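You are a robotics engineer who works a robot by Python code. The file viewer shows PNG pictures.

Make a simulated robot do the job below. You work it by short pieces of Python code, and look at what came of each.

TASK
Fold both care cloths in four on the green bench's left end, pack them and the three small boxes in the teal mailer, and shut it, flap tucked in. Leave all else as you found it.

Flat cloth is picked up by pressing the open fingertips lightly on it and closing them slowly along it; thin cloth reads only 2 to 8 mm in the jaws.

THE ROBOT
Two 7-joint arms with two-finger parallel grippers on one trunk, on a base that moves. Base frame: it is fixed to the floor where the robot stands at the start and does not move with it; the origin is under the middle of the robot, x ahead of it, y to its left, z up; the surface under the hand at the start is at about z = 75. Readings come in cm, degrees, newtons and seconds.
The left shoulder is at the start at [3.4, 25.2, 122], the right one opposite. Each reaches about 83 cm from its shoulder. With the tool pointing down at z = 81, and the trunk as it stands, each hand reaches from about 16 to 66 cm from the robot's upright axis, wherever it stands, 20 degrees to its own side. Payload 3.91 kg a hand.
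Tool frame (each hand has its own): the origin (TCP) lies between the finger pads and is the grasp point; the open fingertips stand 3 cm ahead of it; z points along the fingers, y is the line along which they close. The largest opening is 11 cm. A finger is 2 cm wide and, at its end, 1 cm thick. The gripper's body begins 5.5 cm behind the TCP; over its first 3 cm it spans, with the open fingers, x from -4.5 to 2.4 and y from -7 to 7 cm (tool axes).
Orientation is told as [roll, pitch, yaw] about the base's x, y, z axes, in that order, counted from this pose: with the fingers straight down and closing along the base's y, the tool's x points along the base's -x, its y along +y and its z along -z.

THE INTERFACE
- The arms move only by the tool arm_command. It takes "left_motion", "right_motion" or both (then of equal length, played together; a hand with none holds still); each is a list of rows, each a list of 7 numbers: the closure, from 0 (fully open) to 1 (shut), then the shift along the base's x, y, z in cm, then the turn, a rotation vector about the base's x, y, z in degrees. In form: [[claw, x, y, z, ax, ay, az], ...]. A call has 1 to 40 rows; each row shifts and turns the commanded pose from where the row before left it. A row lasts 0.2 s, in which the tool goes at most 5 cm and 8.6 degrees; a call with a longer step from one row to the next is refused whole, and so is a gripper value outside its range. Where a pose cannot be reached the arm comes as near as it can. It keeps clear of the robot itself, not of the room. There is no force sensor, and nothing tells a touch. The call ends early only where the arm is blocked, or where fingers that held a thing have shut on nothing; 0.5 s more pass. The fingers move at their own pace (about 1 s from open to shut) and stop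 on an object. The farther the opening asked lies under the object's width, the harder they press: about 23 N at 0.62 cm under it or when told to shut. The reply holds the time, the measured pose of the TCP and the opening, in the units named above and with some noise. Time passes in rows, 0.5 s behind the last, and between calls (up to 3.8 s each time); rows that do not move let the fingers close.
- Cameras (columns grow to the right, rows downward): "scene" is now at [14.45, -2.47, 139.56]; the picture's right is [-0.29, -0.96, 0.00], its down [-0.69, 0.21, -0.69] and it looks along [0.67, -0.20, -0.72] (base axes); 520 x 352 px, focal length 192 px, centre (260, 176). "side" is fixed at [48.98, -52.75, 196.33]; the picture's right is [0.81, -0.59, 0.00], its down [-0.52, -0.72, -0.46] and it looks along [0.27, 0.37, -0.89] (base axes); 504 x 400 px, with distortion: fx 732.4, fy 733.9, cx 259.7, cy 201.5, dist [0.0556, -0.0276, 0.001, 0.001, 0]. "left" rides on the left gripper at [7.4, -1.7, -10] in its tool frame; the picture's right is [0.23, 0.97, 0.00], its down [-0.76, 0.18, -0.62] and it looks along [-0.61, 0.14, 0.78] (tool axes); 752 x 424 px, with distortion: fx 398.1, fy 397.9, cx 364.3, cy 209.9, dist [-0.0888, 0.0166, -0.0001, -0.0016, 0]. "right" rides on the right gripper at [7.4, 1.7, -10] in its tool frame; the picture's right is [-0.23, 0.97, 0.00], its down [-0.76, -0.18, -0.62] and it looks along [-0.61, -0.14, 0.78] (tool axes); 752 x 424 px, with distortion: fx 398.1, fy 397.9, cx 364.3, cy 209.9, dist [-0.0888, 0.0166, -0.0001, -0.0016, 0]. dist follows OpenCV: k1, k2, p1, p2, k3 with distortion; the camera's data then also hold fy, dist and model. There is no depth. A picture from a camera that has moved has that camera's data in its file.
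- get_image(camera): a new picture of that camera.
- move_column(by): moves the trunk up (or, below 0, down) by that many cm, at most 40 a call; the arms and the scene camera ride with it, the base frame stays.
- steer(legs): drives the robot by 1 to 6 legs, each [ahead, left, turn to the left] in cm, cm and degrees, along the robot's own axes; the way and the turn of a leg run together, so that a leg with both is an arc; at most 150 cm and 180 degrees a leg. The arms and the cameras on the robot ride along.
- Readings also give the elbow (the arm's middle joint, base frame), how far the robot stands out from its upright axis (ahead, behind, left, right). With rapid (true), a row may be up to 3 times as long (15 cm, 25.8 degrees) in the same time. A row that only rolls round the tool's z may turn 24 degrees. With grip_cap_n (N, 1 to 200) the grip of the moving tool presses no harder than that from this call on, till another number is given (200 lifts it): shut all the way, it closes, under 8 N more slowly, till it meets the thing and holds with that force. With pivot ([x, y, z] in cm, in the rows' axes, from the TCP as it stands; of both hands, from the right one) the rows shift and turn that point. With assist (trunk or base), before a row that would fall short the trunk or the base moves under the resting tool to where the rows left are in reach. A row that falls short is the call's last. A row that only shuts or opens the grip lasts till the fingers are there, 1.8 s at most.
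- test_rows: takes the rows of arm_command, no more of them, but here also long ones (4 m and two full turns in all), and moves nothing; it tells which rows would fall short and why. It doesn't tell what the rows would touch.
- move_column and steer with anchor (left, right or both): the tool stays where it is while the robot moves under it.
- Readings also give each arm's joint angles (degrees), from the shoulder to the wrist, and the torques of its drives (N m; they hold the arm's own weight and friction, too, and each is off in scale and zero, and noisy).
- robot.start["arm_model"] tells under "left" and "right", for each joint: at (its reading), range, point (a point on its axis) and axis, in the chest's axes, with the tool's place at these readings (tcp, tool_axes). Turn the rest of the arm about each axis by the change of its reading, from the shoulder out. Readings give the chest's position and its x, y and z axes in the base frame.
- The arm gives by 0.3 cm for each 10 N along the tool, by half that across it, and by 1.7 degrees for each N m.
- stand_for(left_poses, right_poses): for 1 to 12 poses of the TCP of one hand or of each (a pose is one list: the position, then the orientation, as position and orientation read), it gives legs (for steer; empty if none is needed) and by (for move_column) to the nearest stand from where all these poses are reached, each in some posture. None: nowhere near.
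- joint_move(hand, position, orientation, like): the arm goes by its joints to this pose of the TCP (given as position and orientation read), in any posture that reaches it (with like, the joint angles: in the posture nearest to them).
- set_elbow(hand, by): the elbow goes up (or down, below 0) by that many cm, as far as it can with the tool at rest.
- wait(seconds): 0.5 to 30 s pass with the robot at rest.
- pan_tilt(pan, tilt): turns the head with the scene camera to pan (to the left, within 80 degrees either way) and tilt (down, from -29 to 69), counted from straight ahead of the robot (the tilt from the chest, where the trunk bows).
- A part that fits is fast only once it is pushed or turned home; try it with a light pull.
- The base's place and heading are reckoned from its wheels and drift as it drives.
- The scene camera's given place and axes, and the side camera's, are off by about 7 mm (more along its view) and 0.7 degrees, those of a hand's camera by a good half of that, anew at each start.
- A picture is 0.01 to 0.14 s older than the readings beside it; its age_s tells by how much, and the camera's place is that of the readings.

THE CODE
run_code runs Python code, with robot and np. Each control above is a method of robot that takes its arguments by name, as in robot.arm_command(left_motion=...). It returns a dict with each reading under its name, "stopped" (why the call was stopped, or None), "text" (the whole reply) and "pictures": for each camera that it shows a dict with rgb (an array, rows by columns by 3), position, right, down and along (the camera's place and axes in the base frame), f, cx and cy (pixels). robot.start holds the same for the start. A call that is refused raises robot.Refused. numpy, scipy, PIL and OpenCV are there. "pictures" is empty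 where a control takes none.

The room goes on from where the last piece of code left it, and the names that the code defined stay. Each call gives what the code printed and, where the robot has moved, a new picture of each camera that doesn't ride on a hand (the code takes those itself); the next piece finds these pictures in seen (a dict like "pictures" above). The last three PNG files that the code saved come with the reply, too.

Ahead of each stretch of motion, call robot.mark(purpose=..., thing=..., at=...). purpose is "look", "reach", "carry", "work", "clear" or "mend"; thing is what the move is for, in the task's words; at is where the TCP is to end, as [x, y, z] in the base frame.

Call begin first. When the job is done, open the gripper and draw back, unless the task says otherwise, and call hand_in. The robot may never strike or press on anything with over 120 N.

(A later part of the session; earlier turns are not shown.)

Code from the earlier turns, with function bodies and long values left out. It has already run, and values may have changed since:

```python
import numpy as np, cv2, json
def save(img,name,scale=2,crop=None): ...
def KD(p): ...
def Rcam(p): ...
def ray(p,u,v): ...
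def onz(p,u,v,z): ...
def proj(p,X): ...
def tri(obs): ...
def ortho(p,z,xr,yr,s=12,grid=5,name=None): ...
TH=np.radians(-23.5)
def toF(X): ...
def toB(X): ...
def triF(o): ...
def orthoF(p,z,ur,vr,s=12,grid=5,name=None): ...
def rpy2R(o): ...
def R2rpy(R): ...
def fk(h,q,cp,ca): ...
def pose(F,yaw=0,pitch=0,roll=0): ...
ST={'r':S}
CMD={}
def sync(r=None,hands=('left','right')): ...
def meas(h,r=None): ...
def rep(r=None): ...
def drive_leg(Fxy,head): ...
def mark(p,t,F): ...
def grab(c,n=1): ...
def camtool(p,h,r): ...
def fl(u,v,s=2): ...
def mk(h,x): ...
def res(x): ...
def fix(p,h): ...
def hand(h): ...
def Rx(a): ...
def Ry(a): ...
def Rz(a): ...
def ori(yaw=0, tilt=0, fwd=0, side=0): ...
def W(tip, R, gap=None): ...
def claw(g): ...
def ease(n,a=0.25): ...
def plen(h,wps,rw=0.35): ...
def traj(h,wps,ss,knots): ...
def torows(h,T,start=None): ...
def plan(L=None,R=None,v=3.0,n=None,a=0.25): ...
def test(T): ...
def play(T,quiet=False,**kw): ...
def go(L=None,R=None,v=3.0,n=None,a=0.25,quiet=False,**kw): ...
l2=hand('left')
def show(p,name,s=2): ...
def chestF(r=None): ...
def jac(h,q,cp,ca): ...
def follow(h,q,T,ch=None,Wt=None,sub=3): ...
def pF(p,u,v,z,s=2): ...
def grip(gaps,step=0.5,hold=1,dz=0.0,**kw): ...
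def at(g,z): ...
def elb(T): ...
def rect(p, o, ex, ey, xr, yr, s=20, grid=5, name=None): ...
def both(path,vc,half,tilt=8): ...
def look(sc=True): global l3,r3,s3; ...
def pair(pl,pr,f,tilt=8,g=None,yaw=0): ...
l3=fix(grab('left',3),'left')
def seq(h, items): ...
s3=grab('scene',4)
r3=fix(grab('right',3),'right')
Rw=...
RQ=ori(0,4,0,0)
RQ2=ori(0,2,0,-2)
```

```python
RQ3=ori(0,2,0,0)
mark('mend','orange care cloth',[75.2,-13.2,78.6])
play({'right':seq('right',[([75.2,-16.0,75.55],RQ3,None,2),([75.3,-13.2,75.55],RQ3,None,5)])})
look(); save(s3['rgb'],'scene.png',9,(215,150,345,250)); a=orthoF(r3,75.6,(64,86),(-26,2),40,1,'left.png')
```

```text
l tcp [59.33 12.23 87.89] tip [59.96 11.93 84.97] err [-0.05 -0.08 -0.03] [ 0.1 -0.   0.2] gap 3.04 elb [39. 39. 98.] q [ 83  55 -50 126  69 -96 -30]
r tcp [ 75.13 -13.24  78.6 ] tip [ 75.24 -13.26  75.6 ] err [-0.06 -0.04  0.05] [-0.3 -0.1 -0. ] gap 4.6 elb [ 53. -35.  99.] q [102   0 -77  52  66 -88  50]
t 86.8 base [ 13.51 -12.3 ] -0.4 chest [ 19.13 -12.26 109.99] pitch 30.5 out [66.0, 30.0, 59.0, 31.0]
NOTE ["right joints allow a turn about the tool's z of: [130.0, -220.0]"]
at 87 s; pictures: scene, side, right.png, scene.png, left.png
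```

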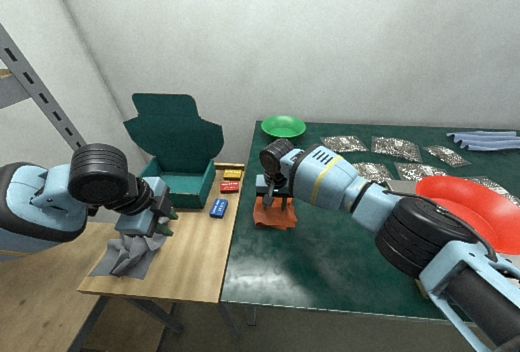

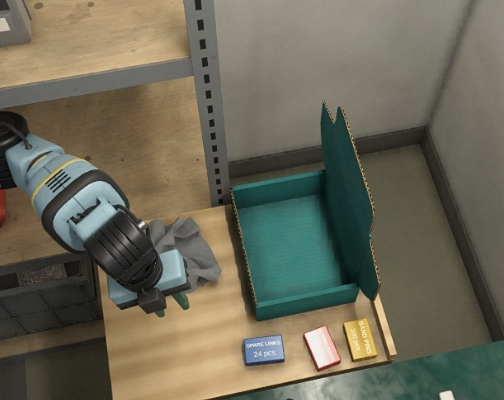

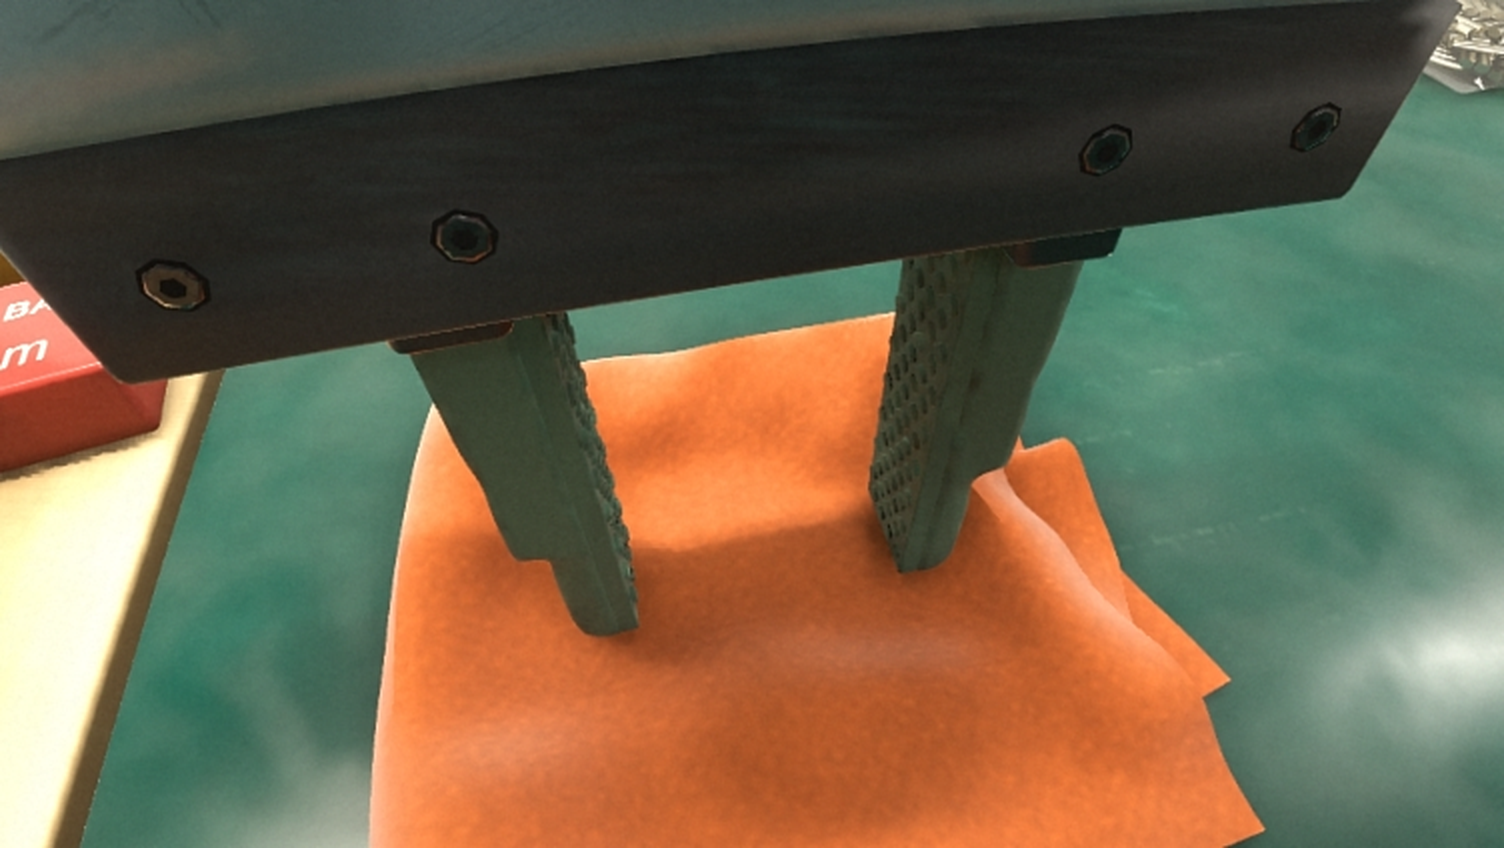

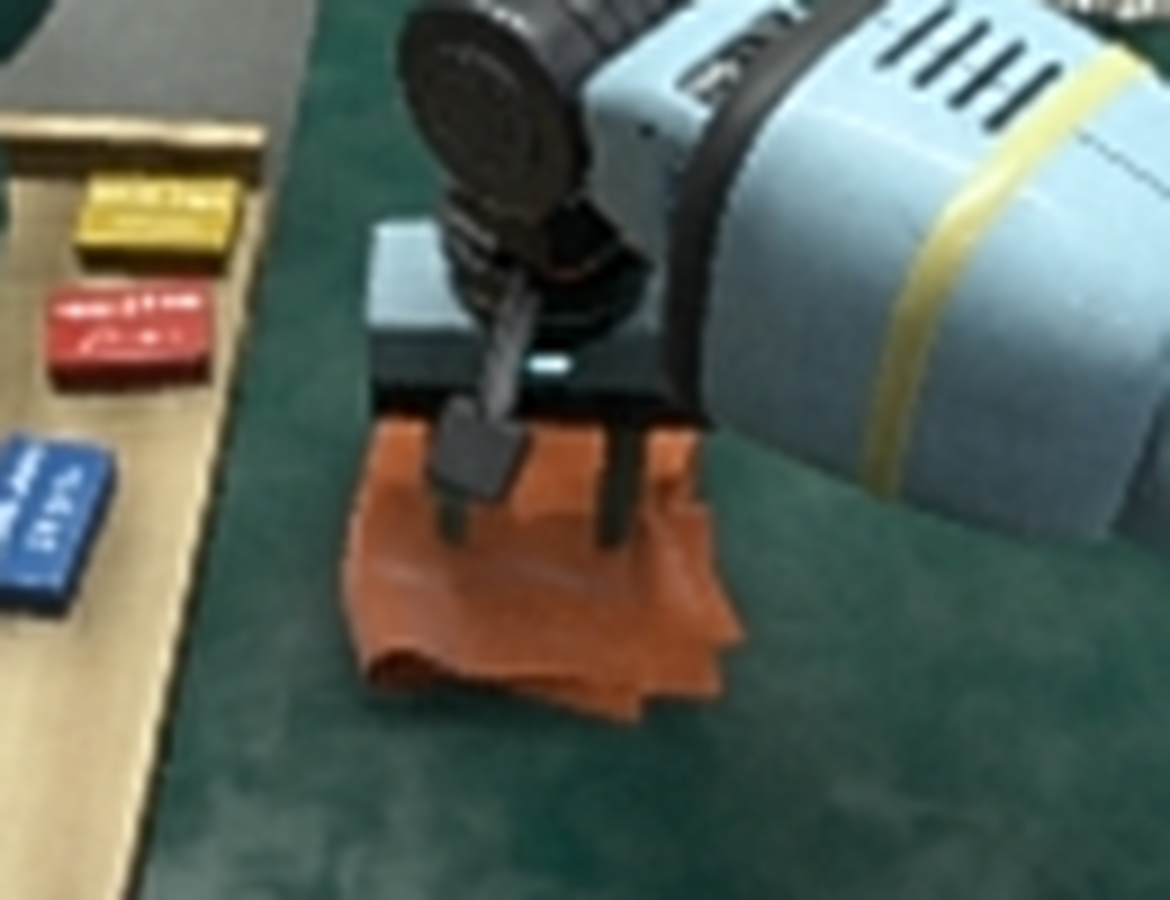

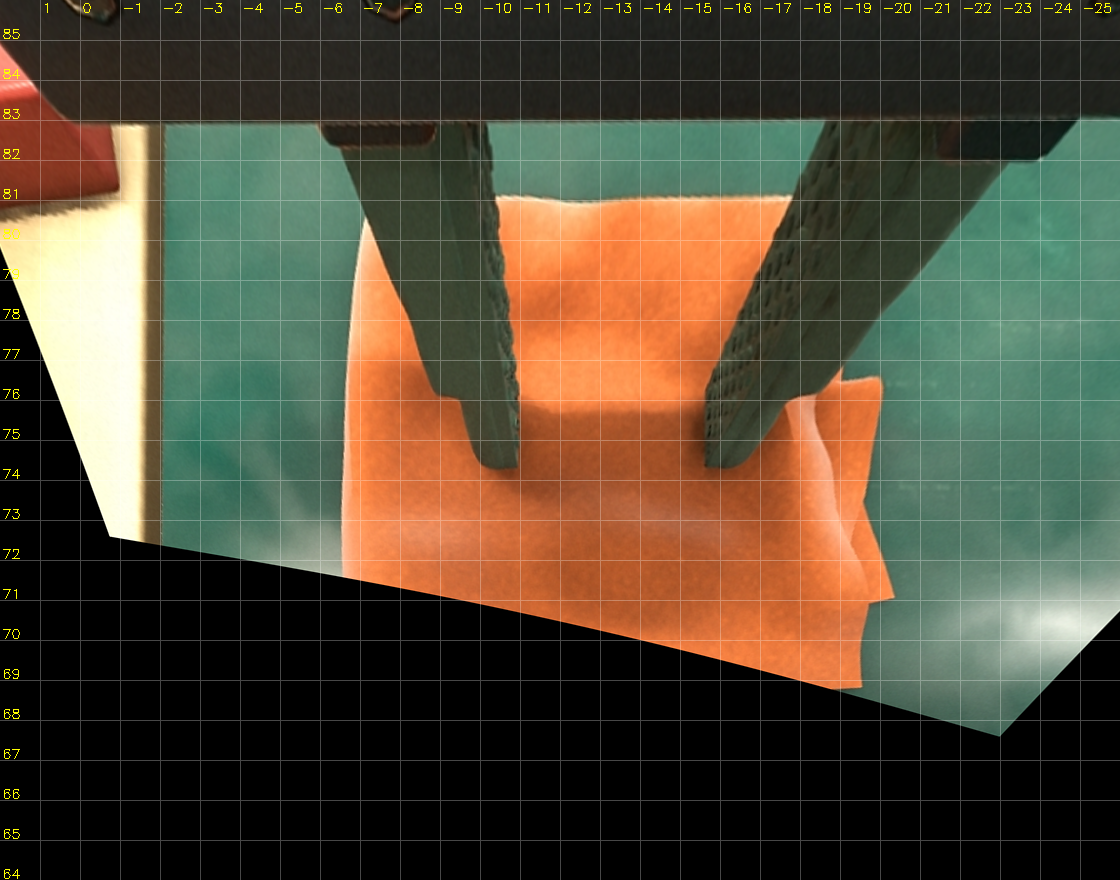

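```python
def chest_at(u,v,head,fw=5.62,z=110.0,pitch=30.5):
    Rh=Rz(head); return np.array([u,v,0])+Rh@np.array([fw,0,z]), (Rh@Ry(pitch)).T
def simpath(h,q,start,wps,ch,v=3,show_n=5):
    sv=dict(CMD); CMD[h]=start; T=plan(*( (wps,None) if h=='left' else (None,wps)),v=v)[h]; CMD.update(sv)
    o=follow(h,q,T,ch)
    for i in np.unique(np.linspace(0,len(o)-1,show_n).round().astype(int)): print(' ',h[0],i,'tip',(T[i][0]+3*T[i][1][:,2]).round(0),'elb',o[i][1][3].round(0),'wr',o[i][1][5].round(0),'q',o[i][0].round(0),'e',round(o[i][2],1))
    return o[-1][0]
def fkF(h,q,ch): t,R,p,J=jac(h,q,*ch); return t,R
ch1=chest_at(12,-12,20); ch2=chest_at(7,-14,0)
qL,qR=ST['r']['left_joint angles'],ST['r']['right_joint angles']
print('after turn',fkF('left',qL,ch1)[0],jac('left',qL,*ch1)[2][3],fkF('right',qR,ch1)[0])
qL1=simpath('left',qL,fkF('left',qL,ch1),[W([53.5,31,81],ori(-90,5)),W([53.5,31,75.1],ori(-90,5)),W([52,28,81],ori(-90,5,10))],ch1)
qR1=simpath('right',qR,fkF('right',qR,ch1),[W([54,17,82],ori(90,8)),W([54,20.5,75.4],ori(90,8)),W([52,11,81],ori(90,8,10))],ch1)
print('after turn back',fkF('left',qL1,ch2)[0],fkF('right',qR1,ch2)[0])
Lw,Rw=both([(46,92,35),(52,90,33),(60,86,28),(66.5,82.5,25),(55,76,0)],-20,10.3)
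simpath('left',qL1,fkF('left',qL1,ch2),Lw,ch2,show_n=9); simpath('right',qR1,fkF('right',qR1,ch2),Rw,ch2,show_n=9)
print('knee',triF([(l3,*fl(1465,595)),(l2,*fl(1480,800))]))
```

```text
after turn [46.36 26.89 87.86] [17.95 44.7  97.73] [70.04  8.56 78.55]
  l 0 tip [48. 27. 85.] elb [19. 45. 98.] wr [ 43.  28. 106.] q [ 84.  54. -51. 123.  70. -97. -34.] e 0.0
  l 2 tip [52. 30. 83.] elb [22. 43. 98.] wr [ 50.  32. 105.] q [ 88.  48. -54. 105.  73. -99. -54.] e 0.0
  l 4 tip [54. 31. 79.] elb [24. 42. 97.] wr [ 54.  33. 101.] q [ 88.  44. -57.  95.  73. -98. -67.] e 0.0
  l 7 tip [53. 30. 77.] elb [22. 42. 95.] wr [51. 32. 99.] q [ 83.  47. -57. 102.  69. -91. -64.] e 0.0
  l 9 tip [52. 28. 81.] elb [21. 43. 97.] wr [ 48.  30. 103.] q [ 84.  49. -55. 110.  70. -92. -59.] e 0.0
  r 0 tip [69.  9. 76.] elb [ 57. -20.  99.] wr [69.  9. 98.] q [102.   1. -77.  55.  66. -89.  50.] e 0.0
  r 4 tip [60. 11. 81.] elb [ 57. -21. 100.] wr [ 60.  10. 103.] q [104.   2. -78.  76.  69. -93.  43.] e 0.0
  r 8 tip [54. 16. 82.] elb [ 56. -18. 101.] wr [ 54.  13. 104.] q [105.  -3. -80.  78.  71. -90.  17.] e 0.0
  r 13 tip [54. 19. 76.] elb [ 54. -15.  99.] wr [52. 16. 98.] q [102.  -9. -86.  70.  65. -82.   8.] e 0.0
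  r 17 tip [52. 11. 81.] elb [ 58. -21. 101.] wr [ 48.   8. 102.] q [106.   4. -86.  98.  63. -91.  22.] e 0.0
after turn back [57.87 10.33 83.94] [51.83 -6.28 83.93]
  l 0 tip [57.  9. 82.] elb [34. 35. 97.] wr [ 54.  12. 103.] q [ 84.  49. -55. 113.  69. -93. -56.] e 0.0
  l 3 tip [52.  4. 85.] elb [36. 34. 96.] wr [ 48.   7. 107.] q [ 86.  46. -54. 128.  67. -98. -38.] e 0.0
  l 6 tip [48. -4. 90.] elb [41. 27. 96.] wr [ 40.  -1. 110.] q [  91.   32.  -58.  139.   60. -110.  -12.] e 0.0
  l 9 tip [46. -9. 92.] elb [44. 20. 97.] wr [ 35.  -6. 111.] q [  97.   21.  -66.  142.   51. -115.    4.] e 0.6
  l 12 tip [ 50. -10.  91.] elb [44. 22. 98.] wr [ 38.  -7. 109.] q [  99.   23.  -71.  136.   46. -110.    3.] e 0.0
  l 16 tip [ 61. -10.  86.] elb [44. 23. 98.] wr [ 50.  -7. 105.] q [ 98.  25. -71. 113.  48. -92. -14.] e 0.0
  l 19 tip [ 66. -10.  82.] elb [44. 20. 97.] wr [ 58.  -7. 102.] q [ 97.  21. -71.  94.  53. -85. -25.] e 0.0
  l 22 tip [ 60. -10.  78.] elb [43. 20. 95.] wr [58. -7. 99.] q [ 94.  21. -71.  94.  62. -90. -24.] e 0.0
  l 25 tip [ 55. -10.  76.] elb [42. 21. 94.] wr [55. -7. 98.] q [ 90.  22. -71. 100.  66. -93. -19.] e 0.0
  r 0 tip [52. -7. 82.] elb [ 47. -39. 101.] wr [ 47.  -9. 103.] q [106.   5. -86. 101.  64. -92.  22.] e 0.0
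  r 3 tip [ 50. -13.  85.] elb [ 47. -45. 103.] wr [ 44. -15. 106.] q [109.  16. -84. 117.  65. -96.  24.] e 0.0
  r 6 tip [ 48. -23.  90.] elb [ 44. -55. 106.] wr [ 39. -24. 110.] q [113.  33. -81. 137.  66. -98.  20.] e 0.0
  r 10 tip [ 47. -30.  92.] elb [ 37. -63. 107.] wr [ 39. -33. 111.] q [115.  51. -79. 144.  61. -93.   7.] e 4.1
  r 13 tip [ 51. -30.  91.] elb [ 37. -64. 106.] wr [ 39. -33. 109.] q [113.  53. -82. 144.  56. -86.  -3.] e 0.0
  r 16 tip [ 59. -30.  87.] elb [ 38. -62. 105.] wr [ 49. -33. 106.] q [110.  49. -84. 125.  58. -78. -14.] e 0.0
  r 20 tip [ 67. -30.  82.] elb [ 41. -58. 103.] wr [ 59. -33. 102.] q [108.  40. -85. 100.  66. -72. -30.] e 0.0
  r 23 tip [ 61. -30.  78.] elb [ 41. -58. 102.] wr [ 59. -33. 100.] q [106.  40. -86. 100.  76. -77. -30.] e 0.0
  r 26 tip [ 56. -30.  76.] elb [ 40. -60. 101.] wr [ 56. -33.  98.] q [103.  43. -87. 106.  79. -78. -27.] e 0.0
knee (array([ 23.02, -17.54,  45.97]), [2.22, 2.22])
at 87 s; pictures: none, as the robot has not moved
```

```python
ch2=chest_at(3,-15,0)
print('after turn back',fkF('left',qL1,ch2)[0],fkF('right',qR1,ch2)[0])
Lw,Rw=both([(46.5,91,30),(52,89.5,30),(60,86,28),(66.5,82.5,25),(55,76,0)],-18,10.3)
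simpath('left',qL1,fkF('left',qL1,ch2),Lw,ch2,show_n=9); simpath('right',qR1,fkF('right',qR1,ch2),Rw,ch2,show_n=9)
s4=grab('side',3); a=orthoF(s4,75,(45,75),(12,38),36,2,'o1.png')
```

```text
after turn back [53.87  9.33 83.94] [47.83 -7.28 83.93]
  l 0 tip [54.  8. 82.] elb [30. 34. 97.] wr [ 50.  11. 103.] q [ 85.  49. -55. 113.  69. -93. -56.] e 0.0
  l 3 tip [50.  2. 86.] elb [33. 32. 96.] wr [ 45.   5. 107.] q [ 87.  44. -55. 126.  66. -99. -37.] e 0.0
  l 6 tip [47. -6. 90.] elb [37. 25. 96.] wr [ 38.  -2. 110.] q [  92.   31.  -58.  134.   58. -108.  -14.] e 0.0
  l 8 tip [47. -8. 91.] elb [38. 23. 96.] wr [ 36.  -5. 110.] q [  93.   27.  -61.  136.   51. -111.   -5.] e 0.0
  l 11 tip [54. -8. 89.] elb [38. 23. 96.] wr [ 43.  -5. 108.] q [  93.   28.  -62.  122.   47. -101.  -16.] e 0.0
  l 14 tip [62. -8. 85.] elb [39. 22. 96.] wr [ 53.  -5. 104.] q [ 93.  25. -63. 102.  47. -89. -27.] e 0.0
  l 16 tip [66. -8. 82.] elb [40. 20. 96.] wr [ 58.  -5. 102.] q [ 94.  21. -64.  88.  49. -85. -35.] e 0.0
  l 19 tip [61. -8. 78.] elb [39. 19. 94.] wr [ 58.  -5. 100.] q [ 91.  20. -63.  86.  59. -92. -35.] e 0.0
  l 22 tip [55. -8. 76.] elb [38. 20. 93.] wr [55. -5. 98.] q [ 87.  22. -63.  93.  63. -96. -29.] e 0.0
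  r 0 tip [48. -8. 82.] elb [ 43. -40. 101.] wr [ 44. -10. 103.] q [106.   5. -86. 100.  64. -92.  22.] e 0.0
  r 3 tip [ 48. -15.  85.] elb [ 43. -47. 103.] wr [ 42. -16. 106.] q [110.  17. -84. 115.  65. -94.  20.] e 0.0
  r 6 tip [ 47. -24.  90.] elb [ 39. -56. 106.] wr [ 39. -26. 110.] q [113.  34. -81. 131.  66. -94.  11.] e 0.0
  r 9 tip [ 47. -28.  91.] elb [ 36. -62. 107.] wr [ 37. -31. 110.] q [114.  45. -80. 139.  62. -90.   2.] e 0.0
  r 12 tip [ 54. -28.  90.] elb [ 36. -61. 106.] wr [ 43. -31. 108.] q [112.  44. -82. 128.  58. -83.  -9.] e 0.0
  r 15 tip [ 61. -28.  86.] elb [ 38. -59. 104.] wr [ 51. -31. 105.] q [110.  39. -84. 109.  59. -75. -20.] e 0.0
  r 18 tip [ 67. -28.  82.] elb [ 40. -55. 103.] wr [ 59. -31. 102.] q [109.  32. -84.  88.  66. -71. -33.] e 0.0
  r 21 tip [ 61. -28.  78.] elb [ 39. -55. 102.] wr [ 59. -31. 100.] q [106.  32. -84.  88.  77. -77. -34.] e 0.0
  r 24 tip [ 56. -28.  76.] elb [ 38. -57. 101.] wr [ 56. -31.  98.] q [104.  35. -85.  95.  80. -79. -30.] e 0.0
at 87 s; pictures: o1.png
```

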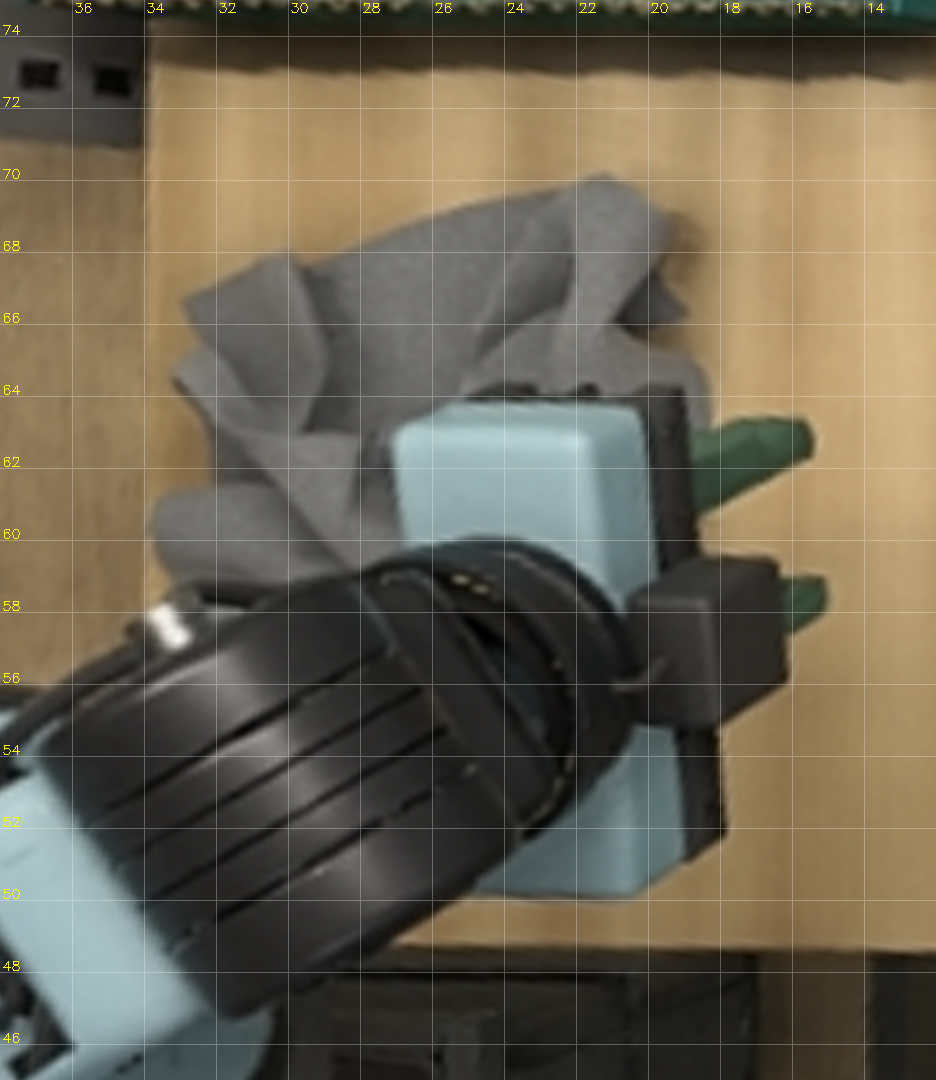

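```python
def baseF(r=None):
    b=(r or ST['r'])['robot x, y, heading']; return toF([b[0],b[1],0]),b[2]-np.degrees(TH)
def pre(w,stand):
    b,hd=baseF(); Q=Rz(hd-stand[2]); return (b+Q@(w[0]-np.array([stand[0],stand[1],0])),Q@w[1],w[2])
def steer_to(u,v,hd,**kw):
    b0,h0=baseF(); leg=drive_leg((u,v),hd); r=robot.steer(legs=[leg],**kw); ST['r']=r; b1,h1=baseF()
    anc=kw.get('anchor'); Q=Rz(h1-h0)
    for h in CMD:
        if anc not in(h,'both'): CMD[h]=(b1+Q@(CMD[h][0]-b0),Q@CMD[h][1])
    print('leg',np.round(leg,1)); rep(); return r
st=(12,-12,20)
Lw=[pre(W([52,29.5,81.3],ori(-90,4),2.6),st)]
Rw=[W([75,-13.2,79.5],RQ3),pre(W([53.5,14.5,81.5],ori(90,8),2.6),st)]
T=plan(Lw,Rw,v=3.2); test(T); elb(T)
mark('reach','grey care cloth',[52,29.7,84.3])
play(T,quiet=True)
steer_to(*st)
look(False)
```

```text
test 12 rows: every row is in reach
l 0 elb [39. 39. 98.] wr [ 56.  14. 106.] q [ 83.  55. -50. 125.  70. -96. -31.] e 0.0
l 2 elb [40. 38. 98.] wr [ 57.  14. 106.] q [ 84.  54. -51. 122.  71. -97. -37.] e 0.0
l 4 elb [41. 37. 97.] wr [ 60.  14. 105.] q [ 85.  52. -52. 117.  72. -98. -43.] e 0.0
l 6 elb [42. 37. 97.] wr [ 62.  14. 105.] q [ 86.  50. -54. 111.  73. -99. -49.] e 0.0
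l 7 elb [42. 36. 97.] wr [ 63.  14. 104.] q [  87.   48.  -55.  109.   73. -100.  -53.] e 0.0
l 9 elb [43. 35. 97.] wr [ 65.  14. 104.] q [  88.   46.  -56.  104.   74. -101.  -59.] e 0.0
l 11 elb [44. 35. 97.] wr [ 66.  14. 103.] q [  89.   45.  -57.  101.   74. -101.  -62.] e 0.0
r 0 elb [ 53. -35. 100.] wr [ 75. -13.  99.] q [103.   0. -76.  53.  67. -89.  50.] e 0.0
r 2 elb [ 53. -36. 101.] wr [ 74. -13. 102.] q [105.   2. -75.  58.  68. -92.  49.] e 0.0
r 4 elb [ 53. -37. 101.] wr [ 72. -13. 103.] q [105.   4. -76.  65.  69. -91.  37.] e 0.0
r 6 elb [ 53. -38. 101.] wr [ 69. -11. 103.] q [105.   5. -77.  72.  70. -91.  27.] e 0.0
r 7 elb [ 53. -37. 101.] wr [ 67. -10. 103.] q [105.   4. -78.  75.  71. -90.  22.] e 0.0
r 9 elb [ 53. -36. 100.] wr [ 63.  -7. 103.] q [105.   2. -80.  81.  71. -90.  14.] e 0.0
r 11 elb [ 53. -35. 100.] wr [ 61.  -5. 103.] q [104.  -0. -81.  83.  71. -89.  11.] e 0.0
NOTE ["left joints allow a turn about the tool's z of: [110.0, -240.0]", "right joints allow a turn about the tool's z of: [180.0, -180.0]"]
leg [-1.4  0.6 20.4]
l tcp [52.11 29.45 84.32] tip [52.11 29.24 81.33] err [ 0.07 -0.26  0.03] [-0.  -0.  -0.2] gap 2.73 elb [24. 42. 97.] q [  89   45  -56  101   74 -102  -62]
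r tcp [53.59 13.84 84.46] tip [53.6  14.25 81.49] err [ 0.1  -0.24 -0.01] [-0.1 -0.3  0.1] gap 2.71 elb [ 57. -19. 100.] q [104   0 -81  83  71 -90  11]
t 91.3 base [ 11.9  -11.86] 19.8 chest [ 17.32 -10.1  109.99] pitch 30.5 out [58.0, 30.0, 55.0, 31.0]
at 91 s; pictures: scene, side, left.png, right.png
```

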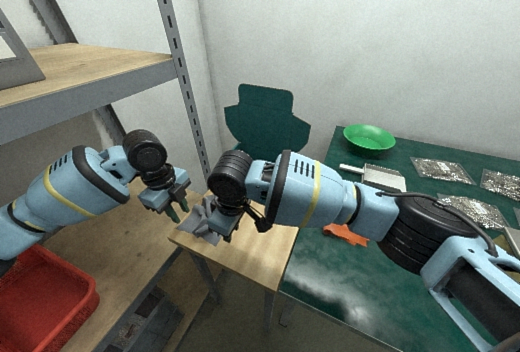

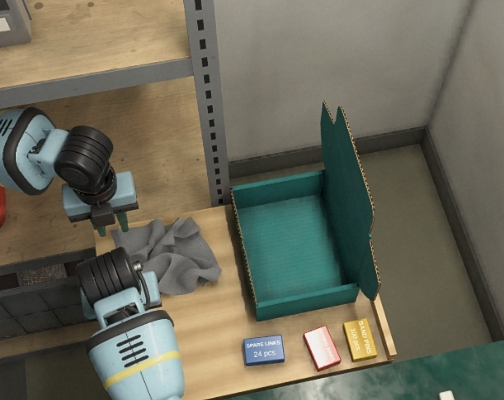

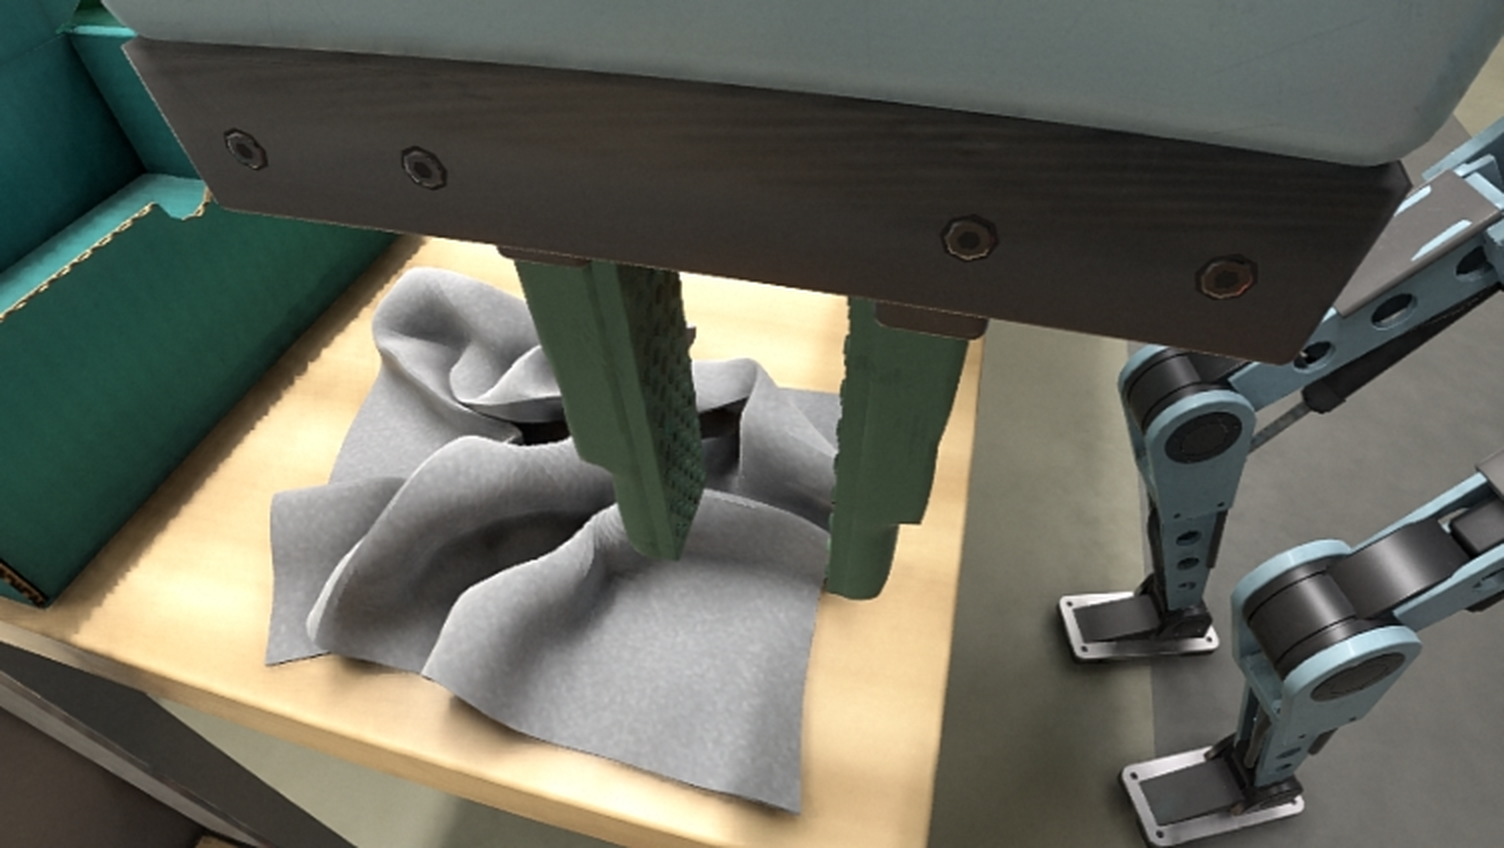

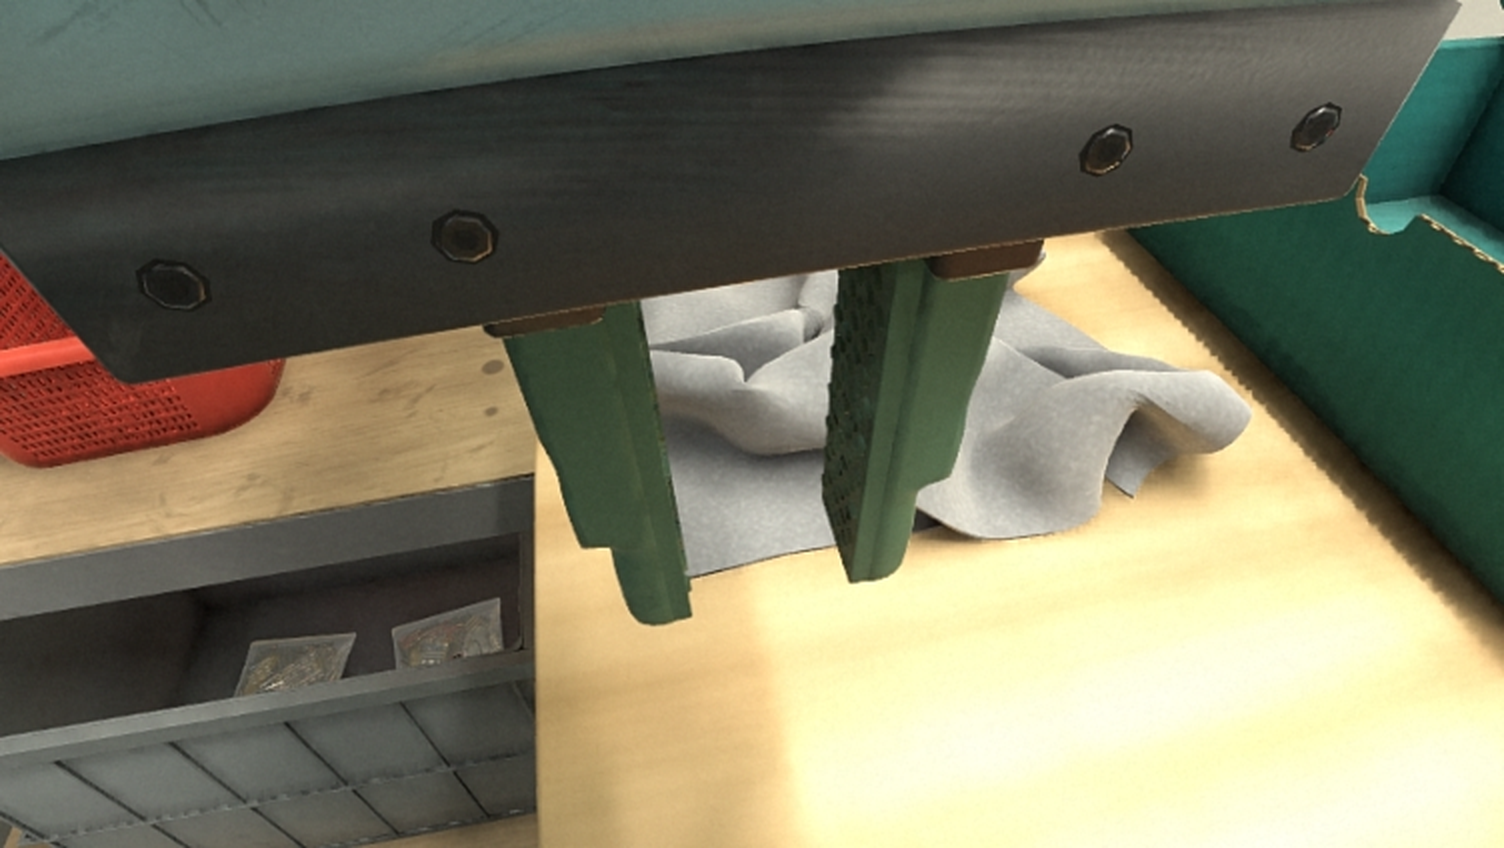

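```python
a=orthoF(l3,74.95,(46,64),(14,36),45,1,'o1.png')
a=orthoF(r3,75.3,(46,64),(12,34),45,1,'o2.png')
print(pF(l3,798,812,75.0))
```

```text
[50.68 32.36 75.  ]
at 91 s; pictures: o1.png, o2.png
```

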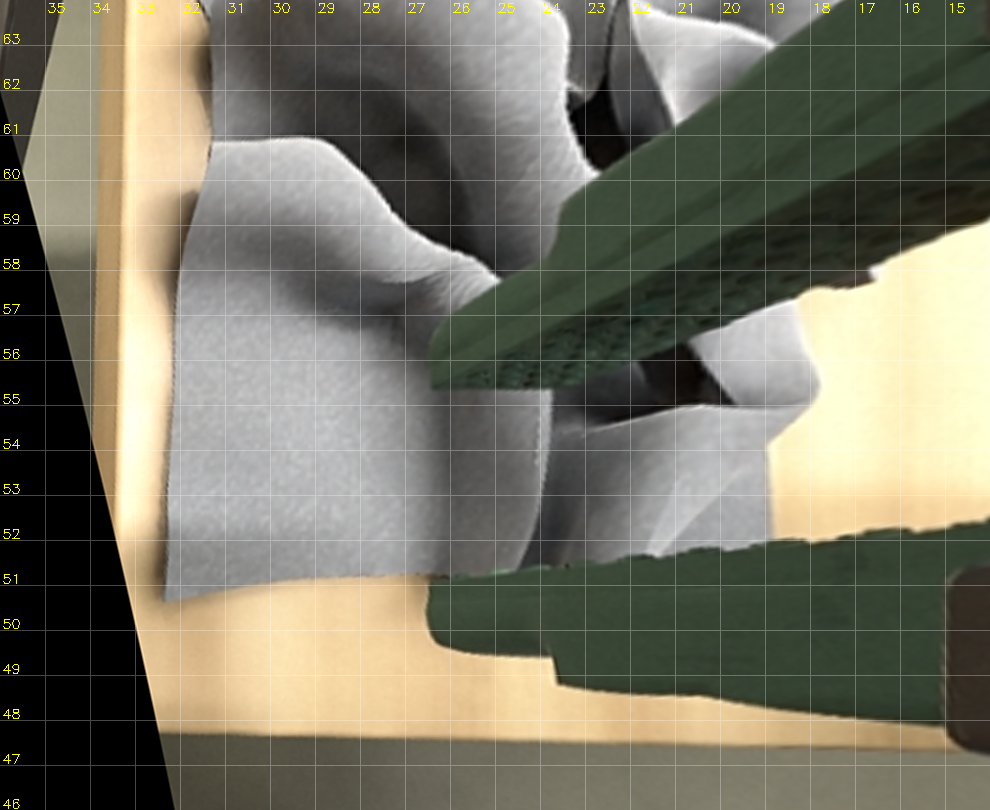

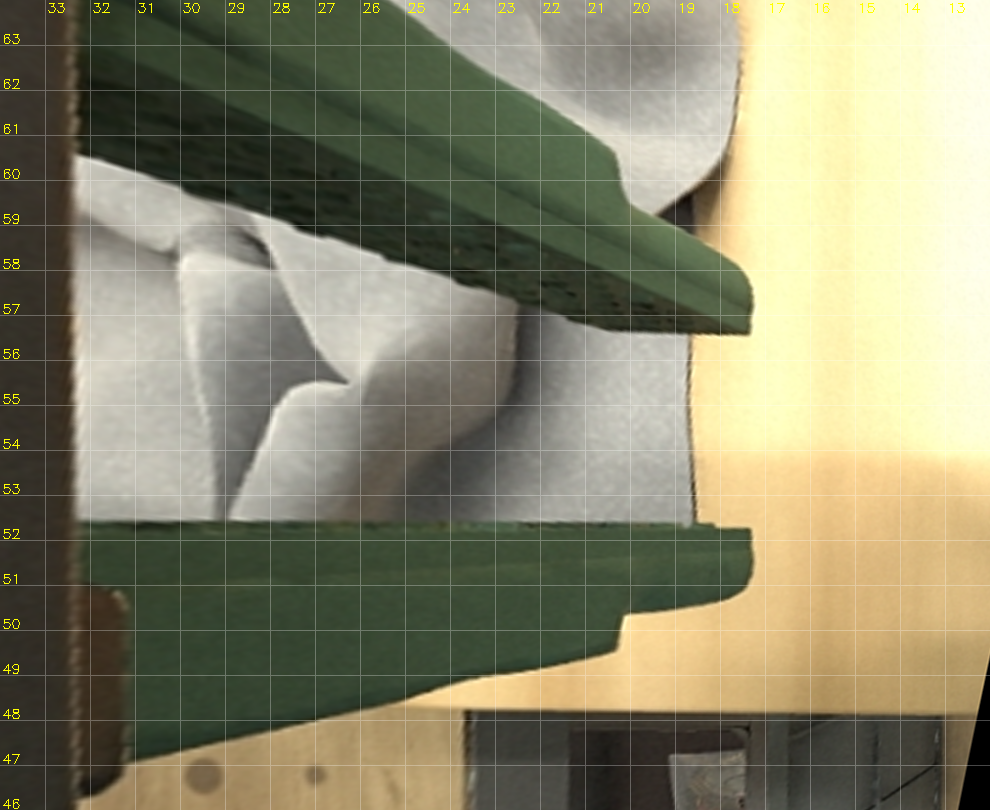

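```python
sync(); 
LG,RG=ori(-90,4),ori(90,6)
Lw=[W([52.9,30.9,78.5],LG,2.6),W([53.05,31.0,76.3],LG),W([53.05,31.0,74.95],LG)]
Rw=[W([53.8,19.2,79.3],RG,2.6),W([53.95,19.9,76.6],RG),W([53.95,19.9,75.3],RG)]
T=plan(Lw,Rw,v=1.6); test(T)
mark('reach','grey care cloth',[53,31.2,78])
play(T); look(False)
```

```text
test 8 rows: every row is in reach
l tcp [53.02 31.26 77.98] tip [53.02 31.05 74.99] err [-0.03  0.05  0.04] [-0.   0.1  0.1] gap 2.65 elb [24. 42. 95.] q [ 84  44 -58  94  69 -94 -68]
r tcp [53.88 19.7  78.47] tip [53.89 20.02 75.49] err [-0.07  0.11  0.19] [ 0.1 -0.1 -0.1] gap 2.42 elb [ 52. -13.  99.] q [101 -13 -84  60  68 -84   2]
t 93.6 base [ 11.89 -11.84] 19.8 chest [ 17.29 -10.07 110.01] pitch 30.5 out [60.0, 30.0, 54.0, 32.0]
NOTE ["left joints allow a turn about the tool's z of: [100.0, -250.0]", "right joints allow a turn about the tool's z of: [180.0, -170.0]"]
at 94 s; pictures: scene, side, left.png, right.png
```

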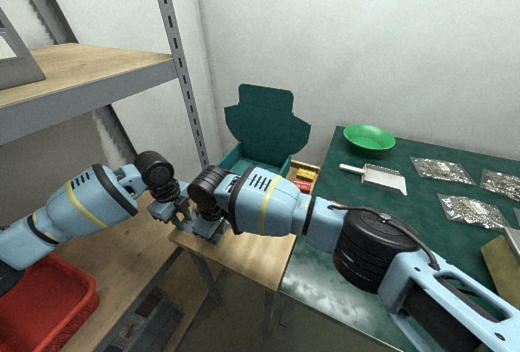

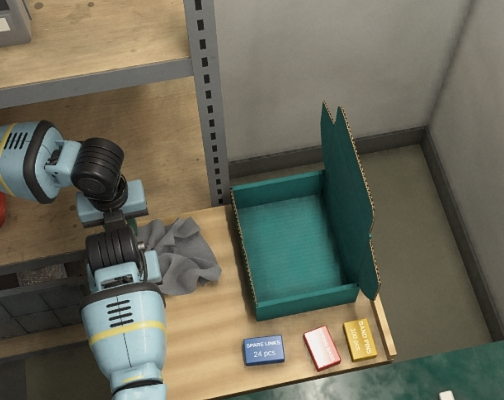

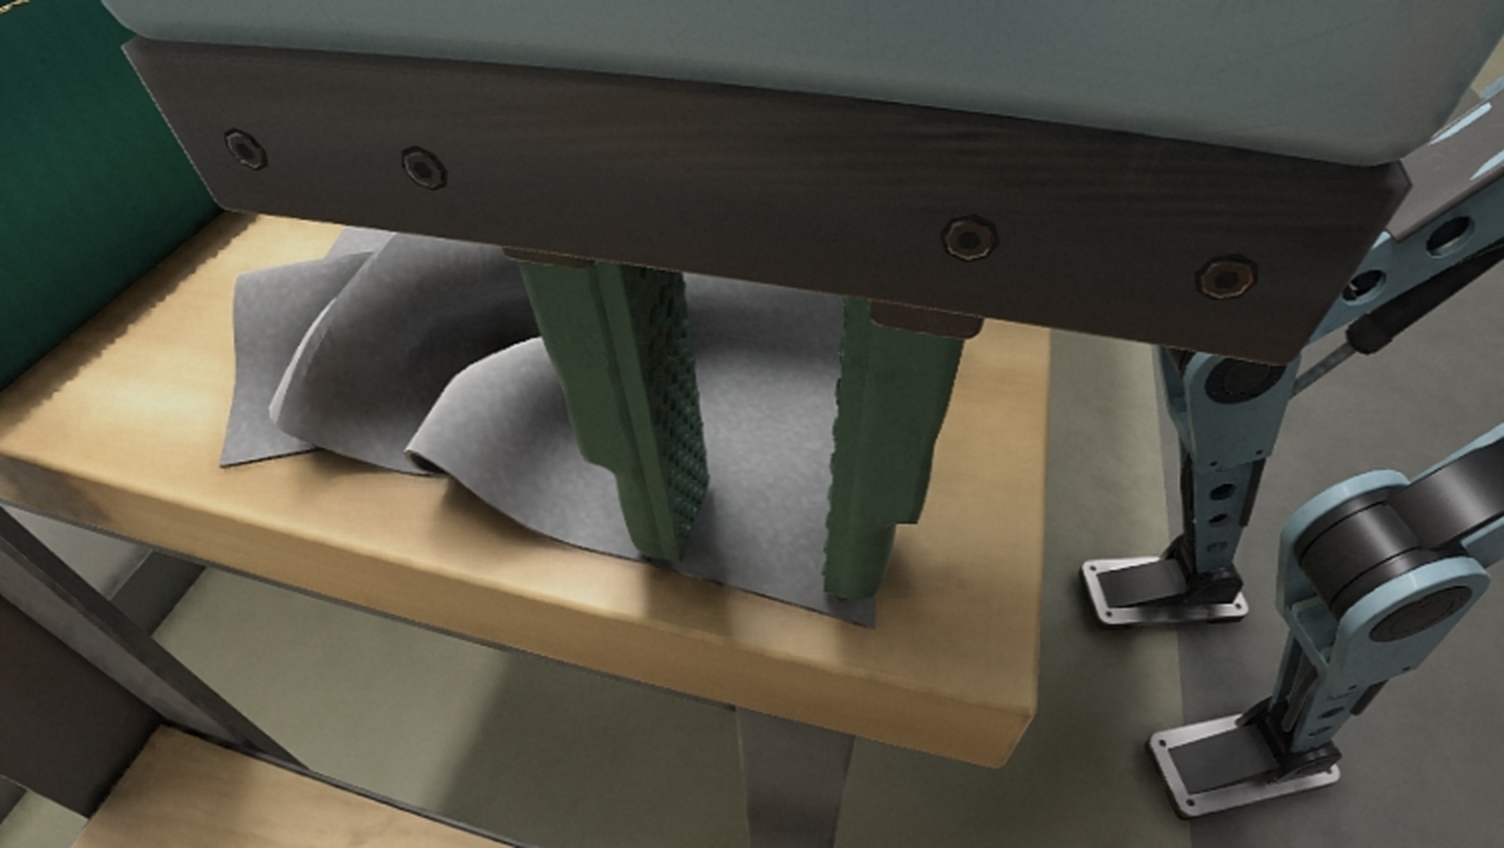

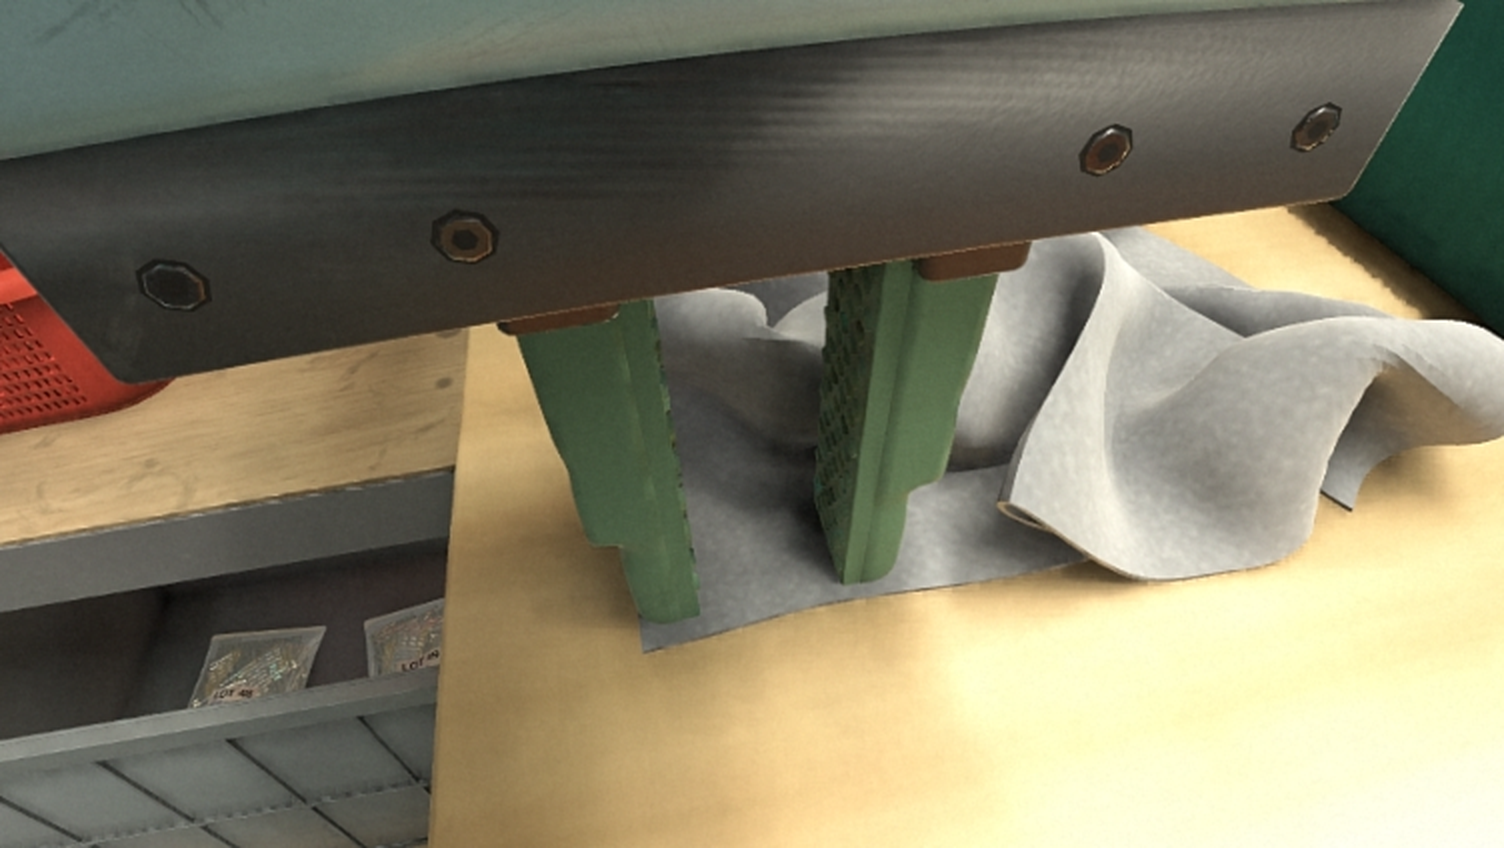

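```python
mark('work','grey care cloth',[53,31.1,77.8])
T={'left':seq('left',[([53.05,30.85,74.72],LG,2.6,2),([53.05,30.85,74.72],LG,0,6),([53.05,30.85,74.72],LG,0,1)]),
   'right':seq('right',[([53.95,19.9,75.25],RG,2.6,2),([53.95,19.9,75.25],RG,0,6),([53.95,19.9,75.25],RG,0,1)])}
play(T); look(False)
```

```text
l tcp [53.09 31.09 77.93] tip [53.09 30.87 74.94] err [0.04 0.03 0.22] [-0.1 -0.   0.2] gap 0.23 elb [24. 41. 95.] q [ 84  44 -58  94  69 -94 -67]
r tcp [53.81 19.72 78.46] tip [53.82 20.03 75.48] err [-0.14  0.14  0.23] [-0.2 -0.3  0.2] gap 0.23 elb [ 52. -13.  99.] q [101 -14 -84  60  68 -84   2]
t 96.8 base [ 11.89 -11.84] 19.8 chest [ 17.27 -10.1  110.01] pitch 30.5 out [60.0, 31.0, 54.0, 32.0]
NOTE ["left joints allow a turn about the tool's z of: [100.0, -250.0]", "right joints allow a turn about the tool's z of: [180.0, -170.0]"]
at 97 s; pictures: scene, side, left.png, right.png
```

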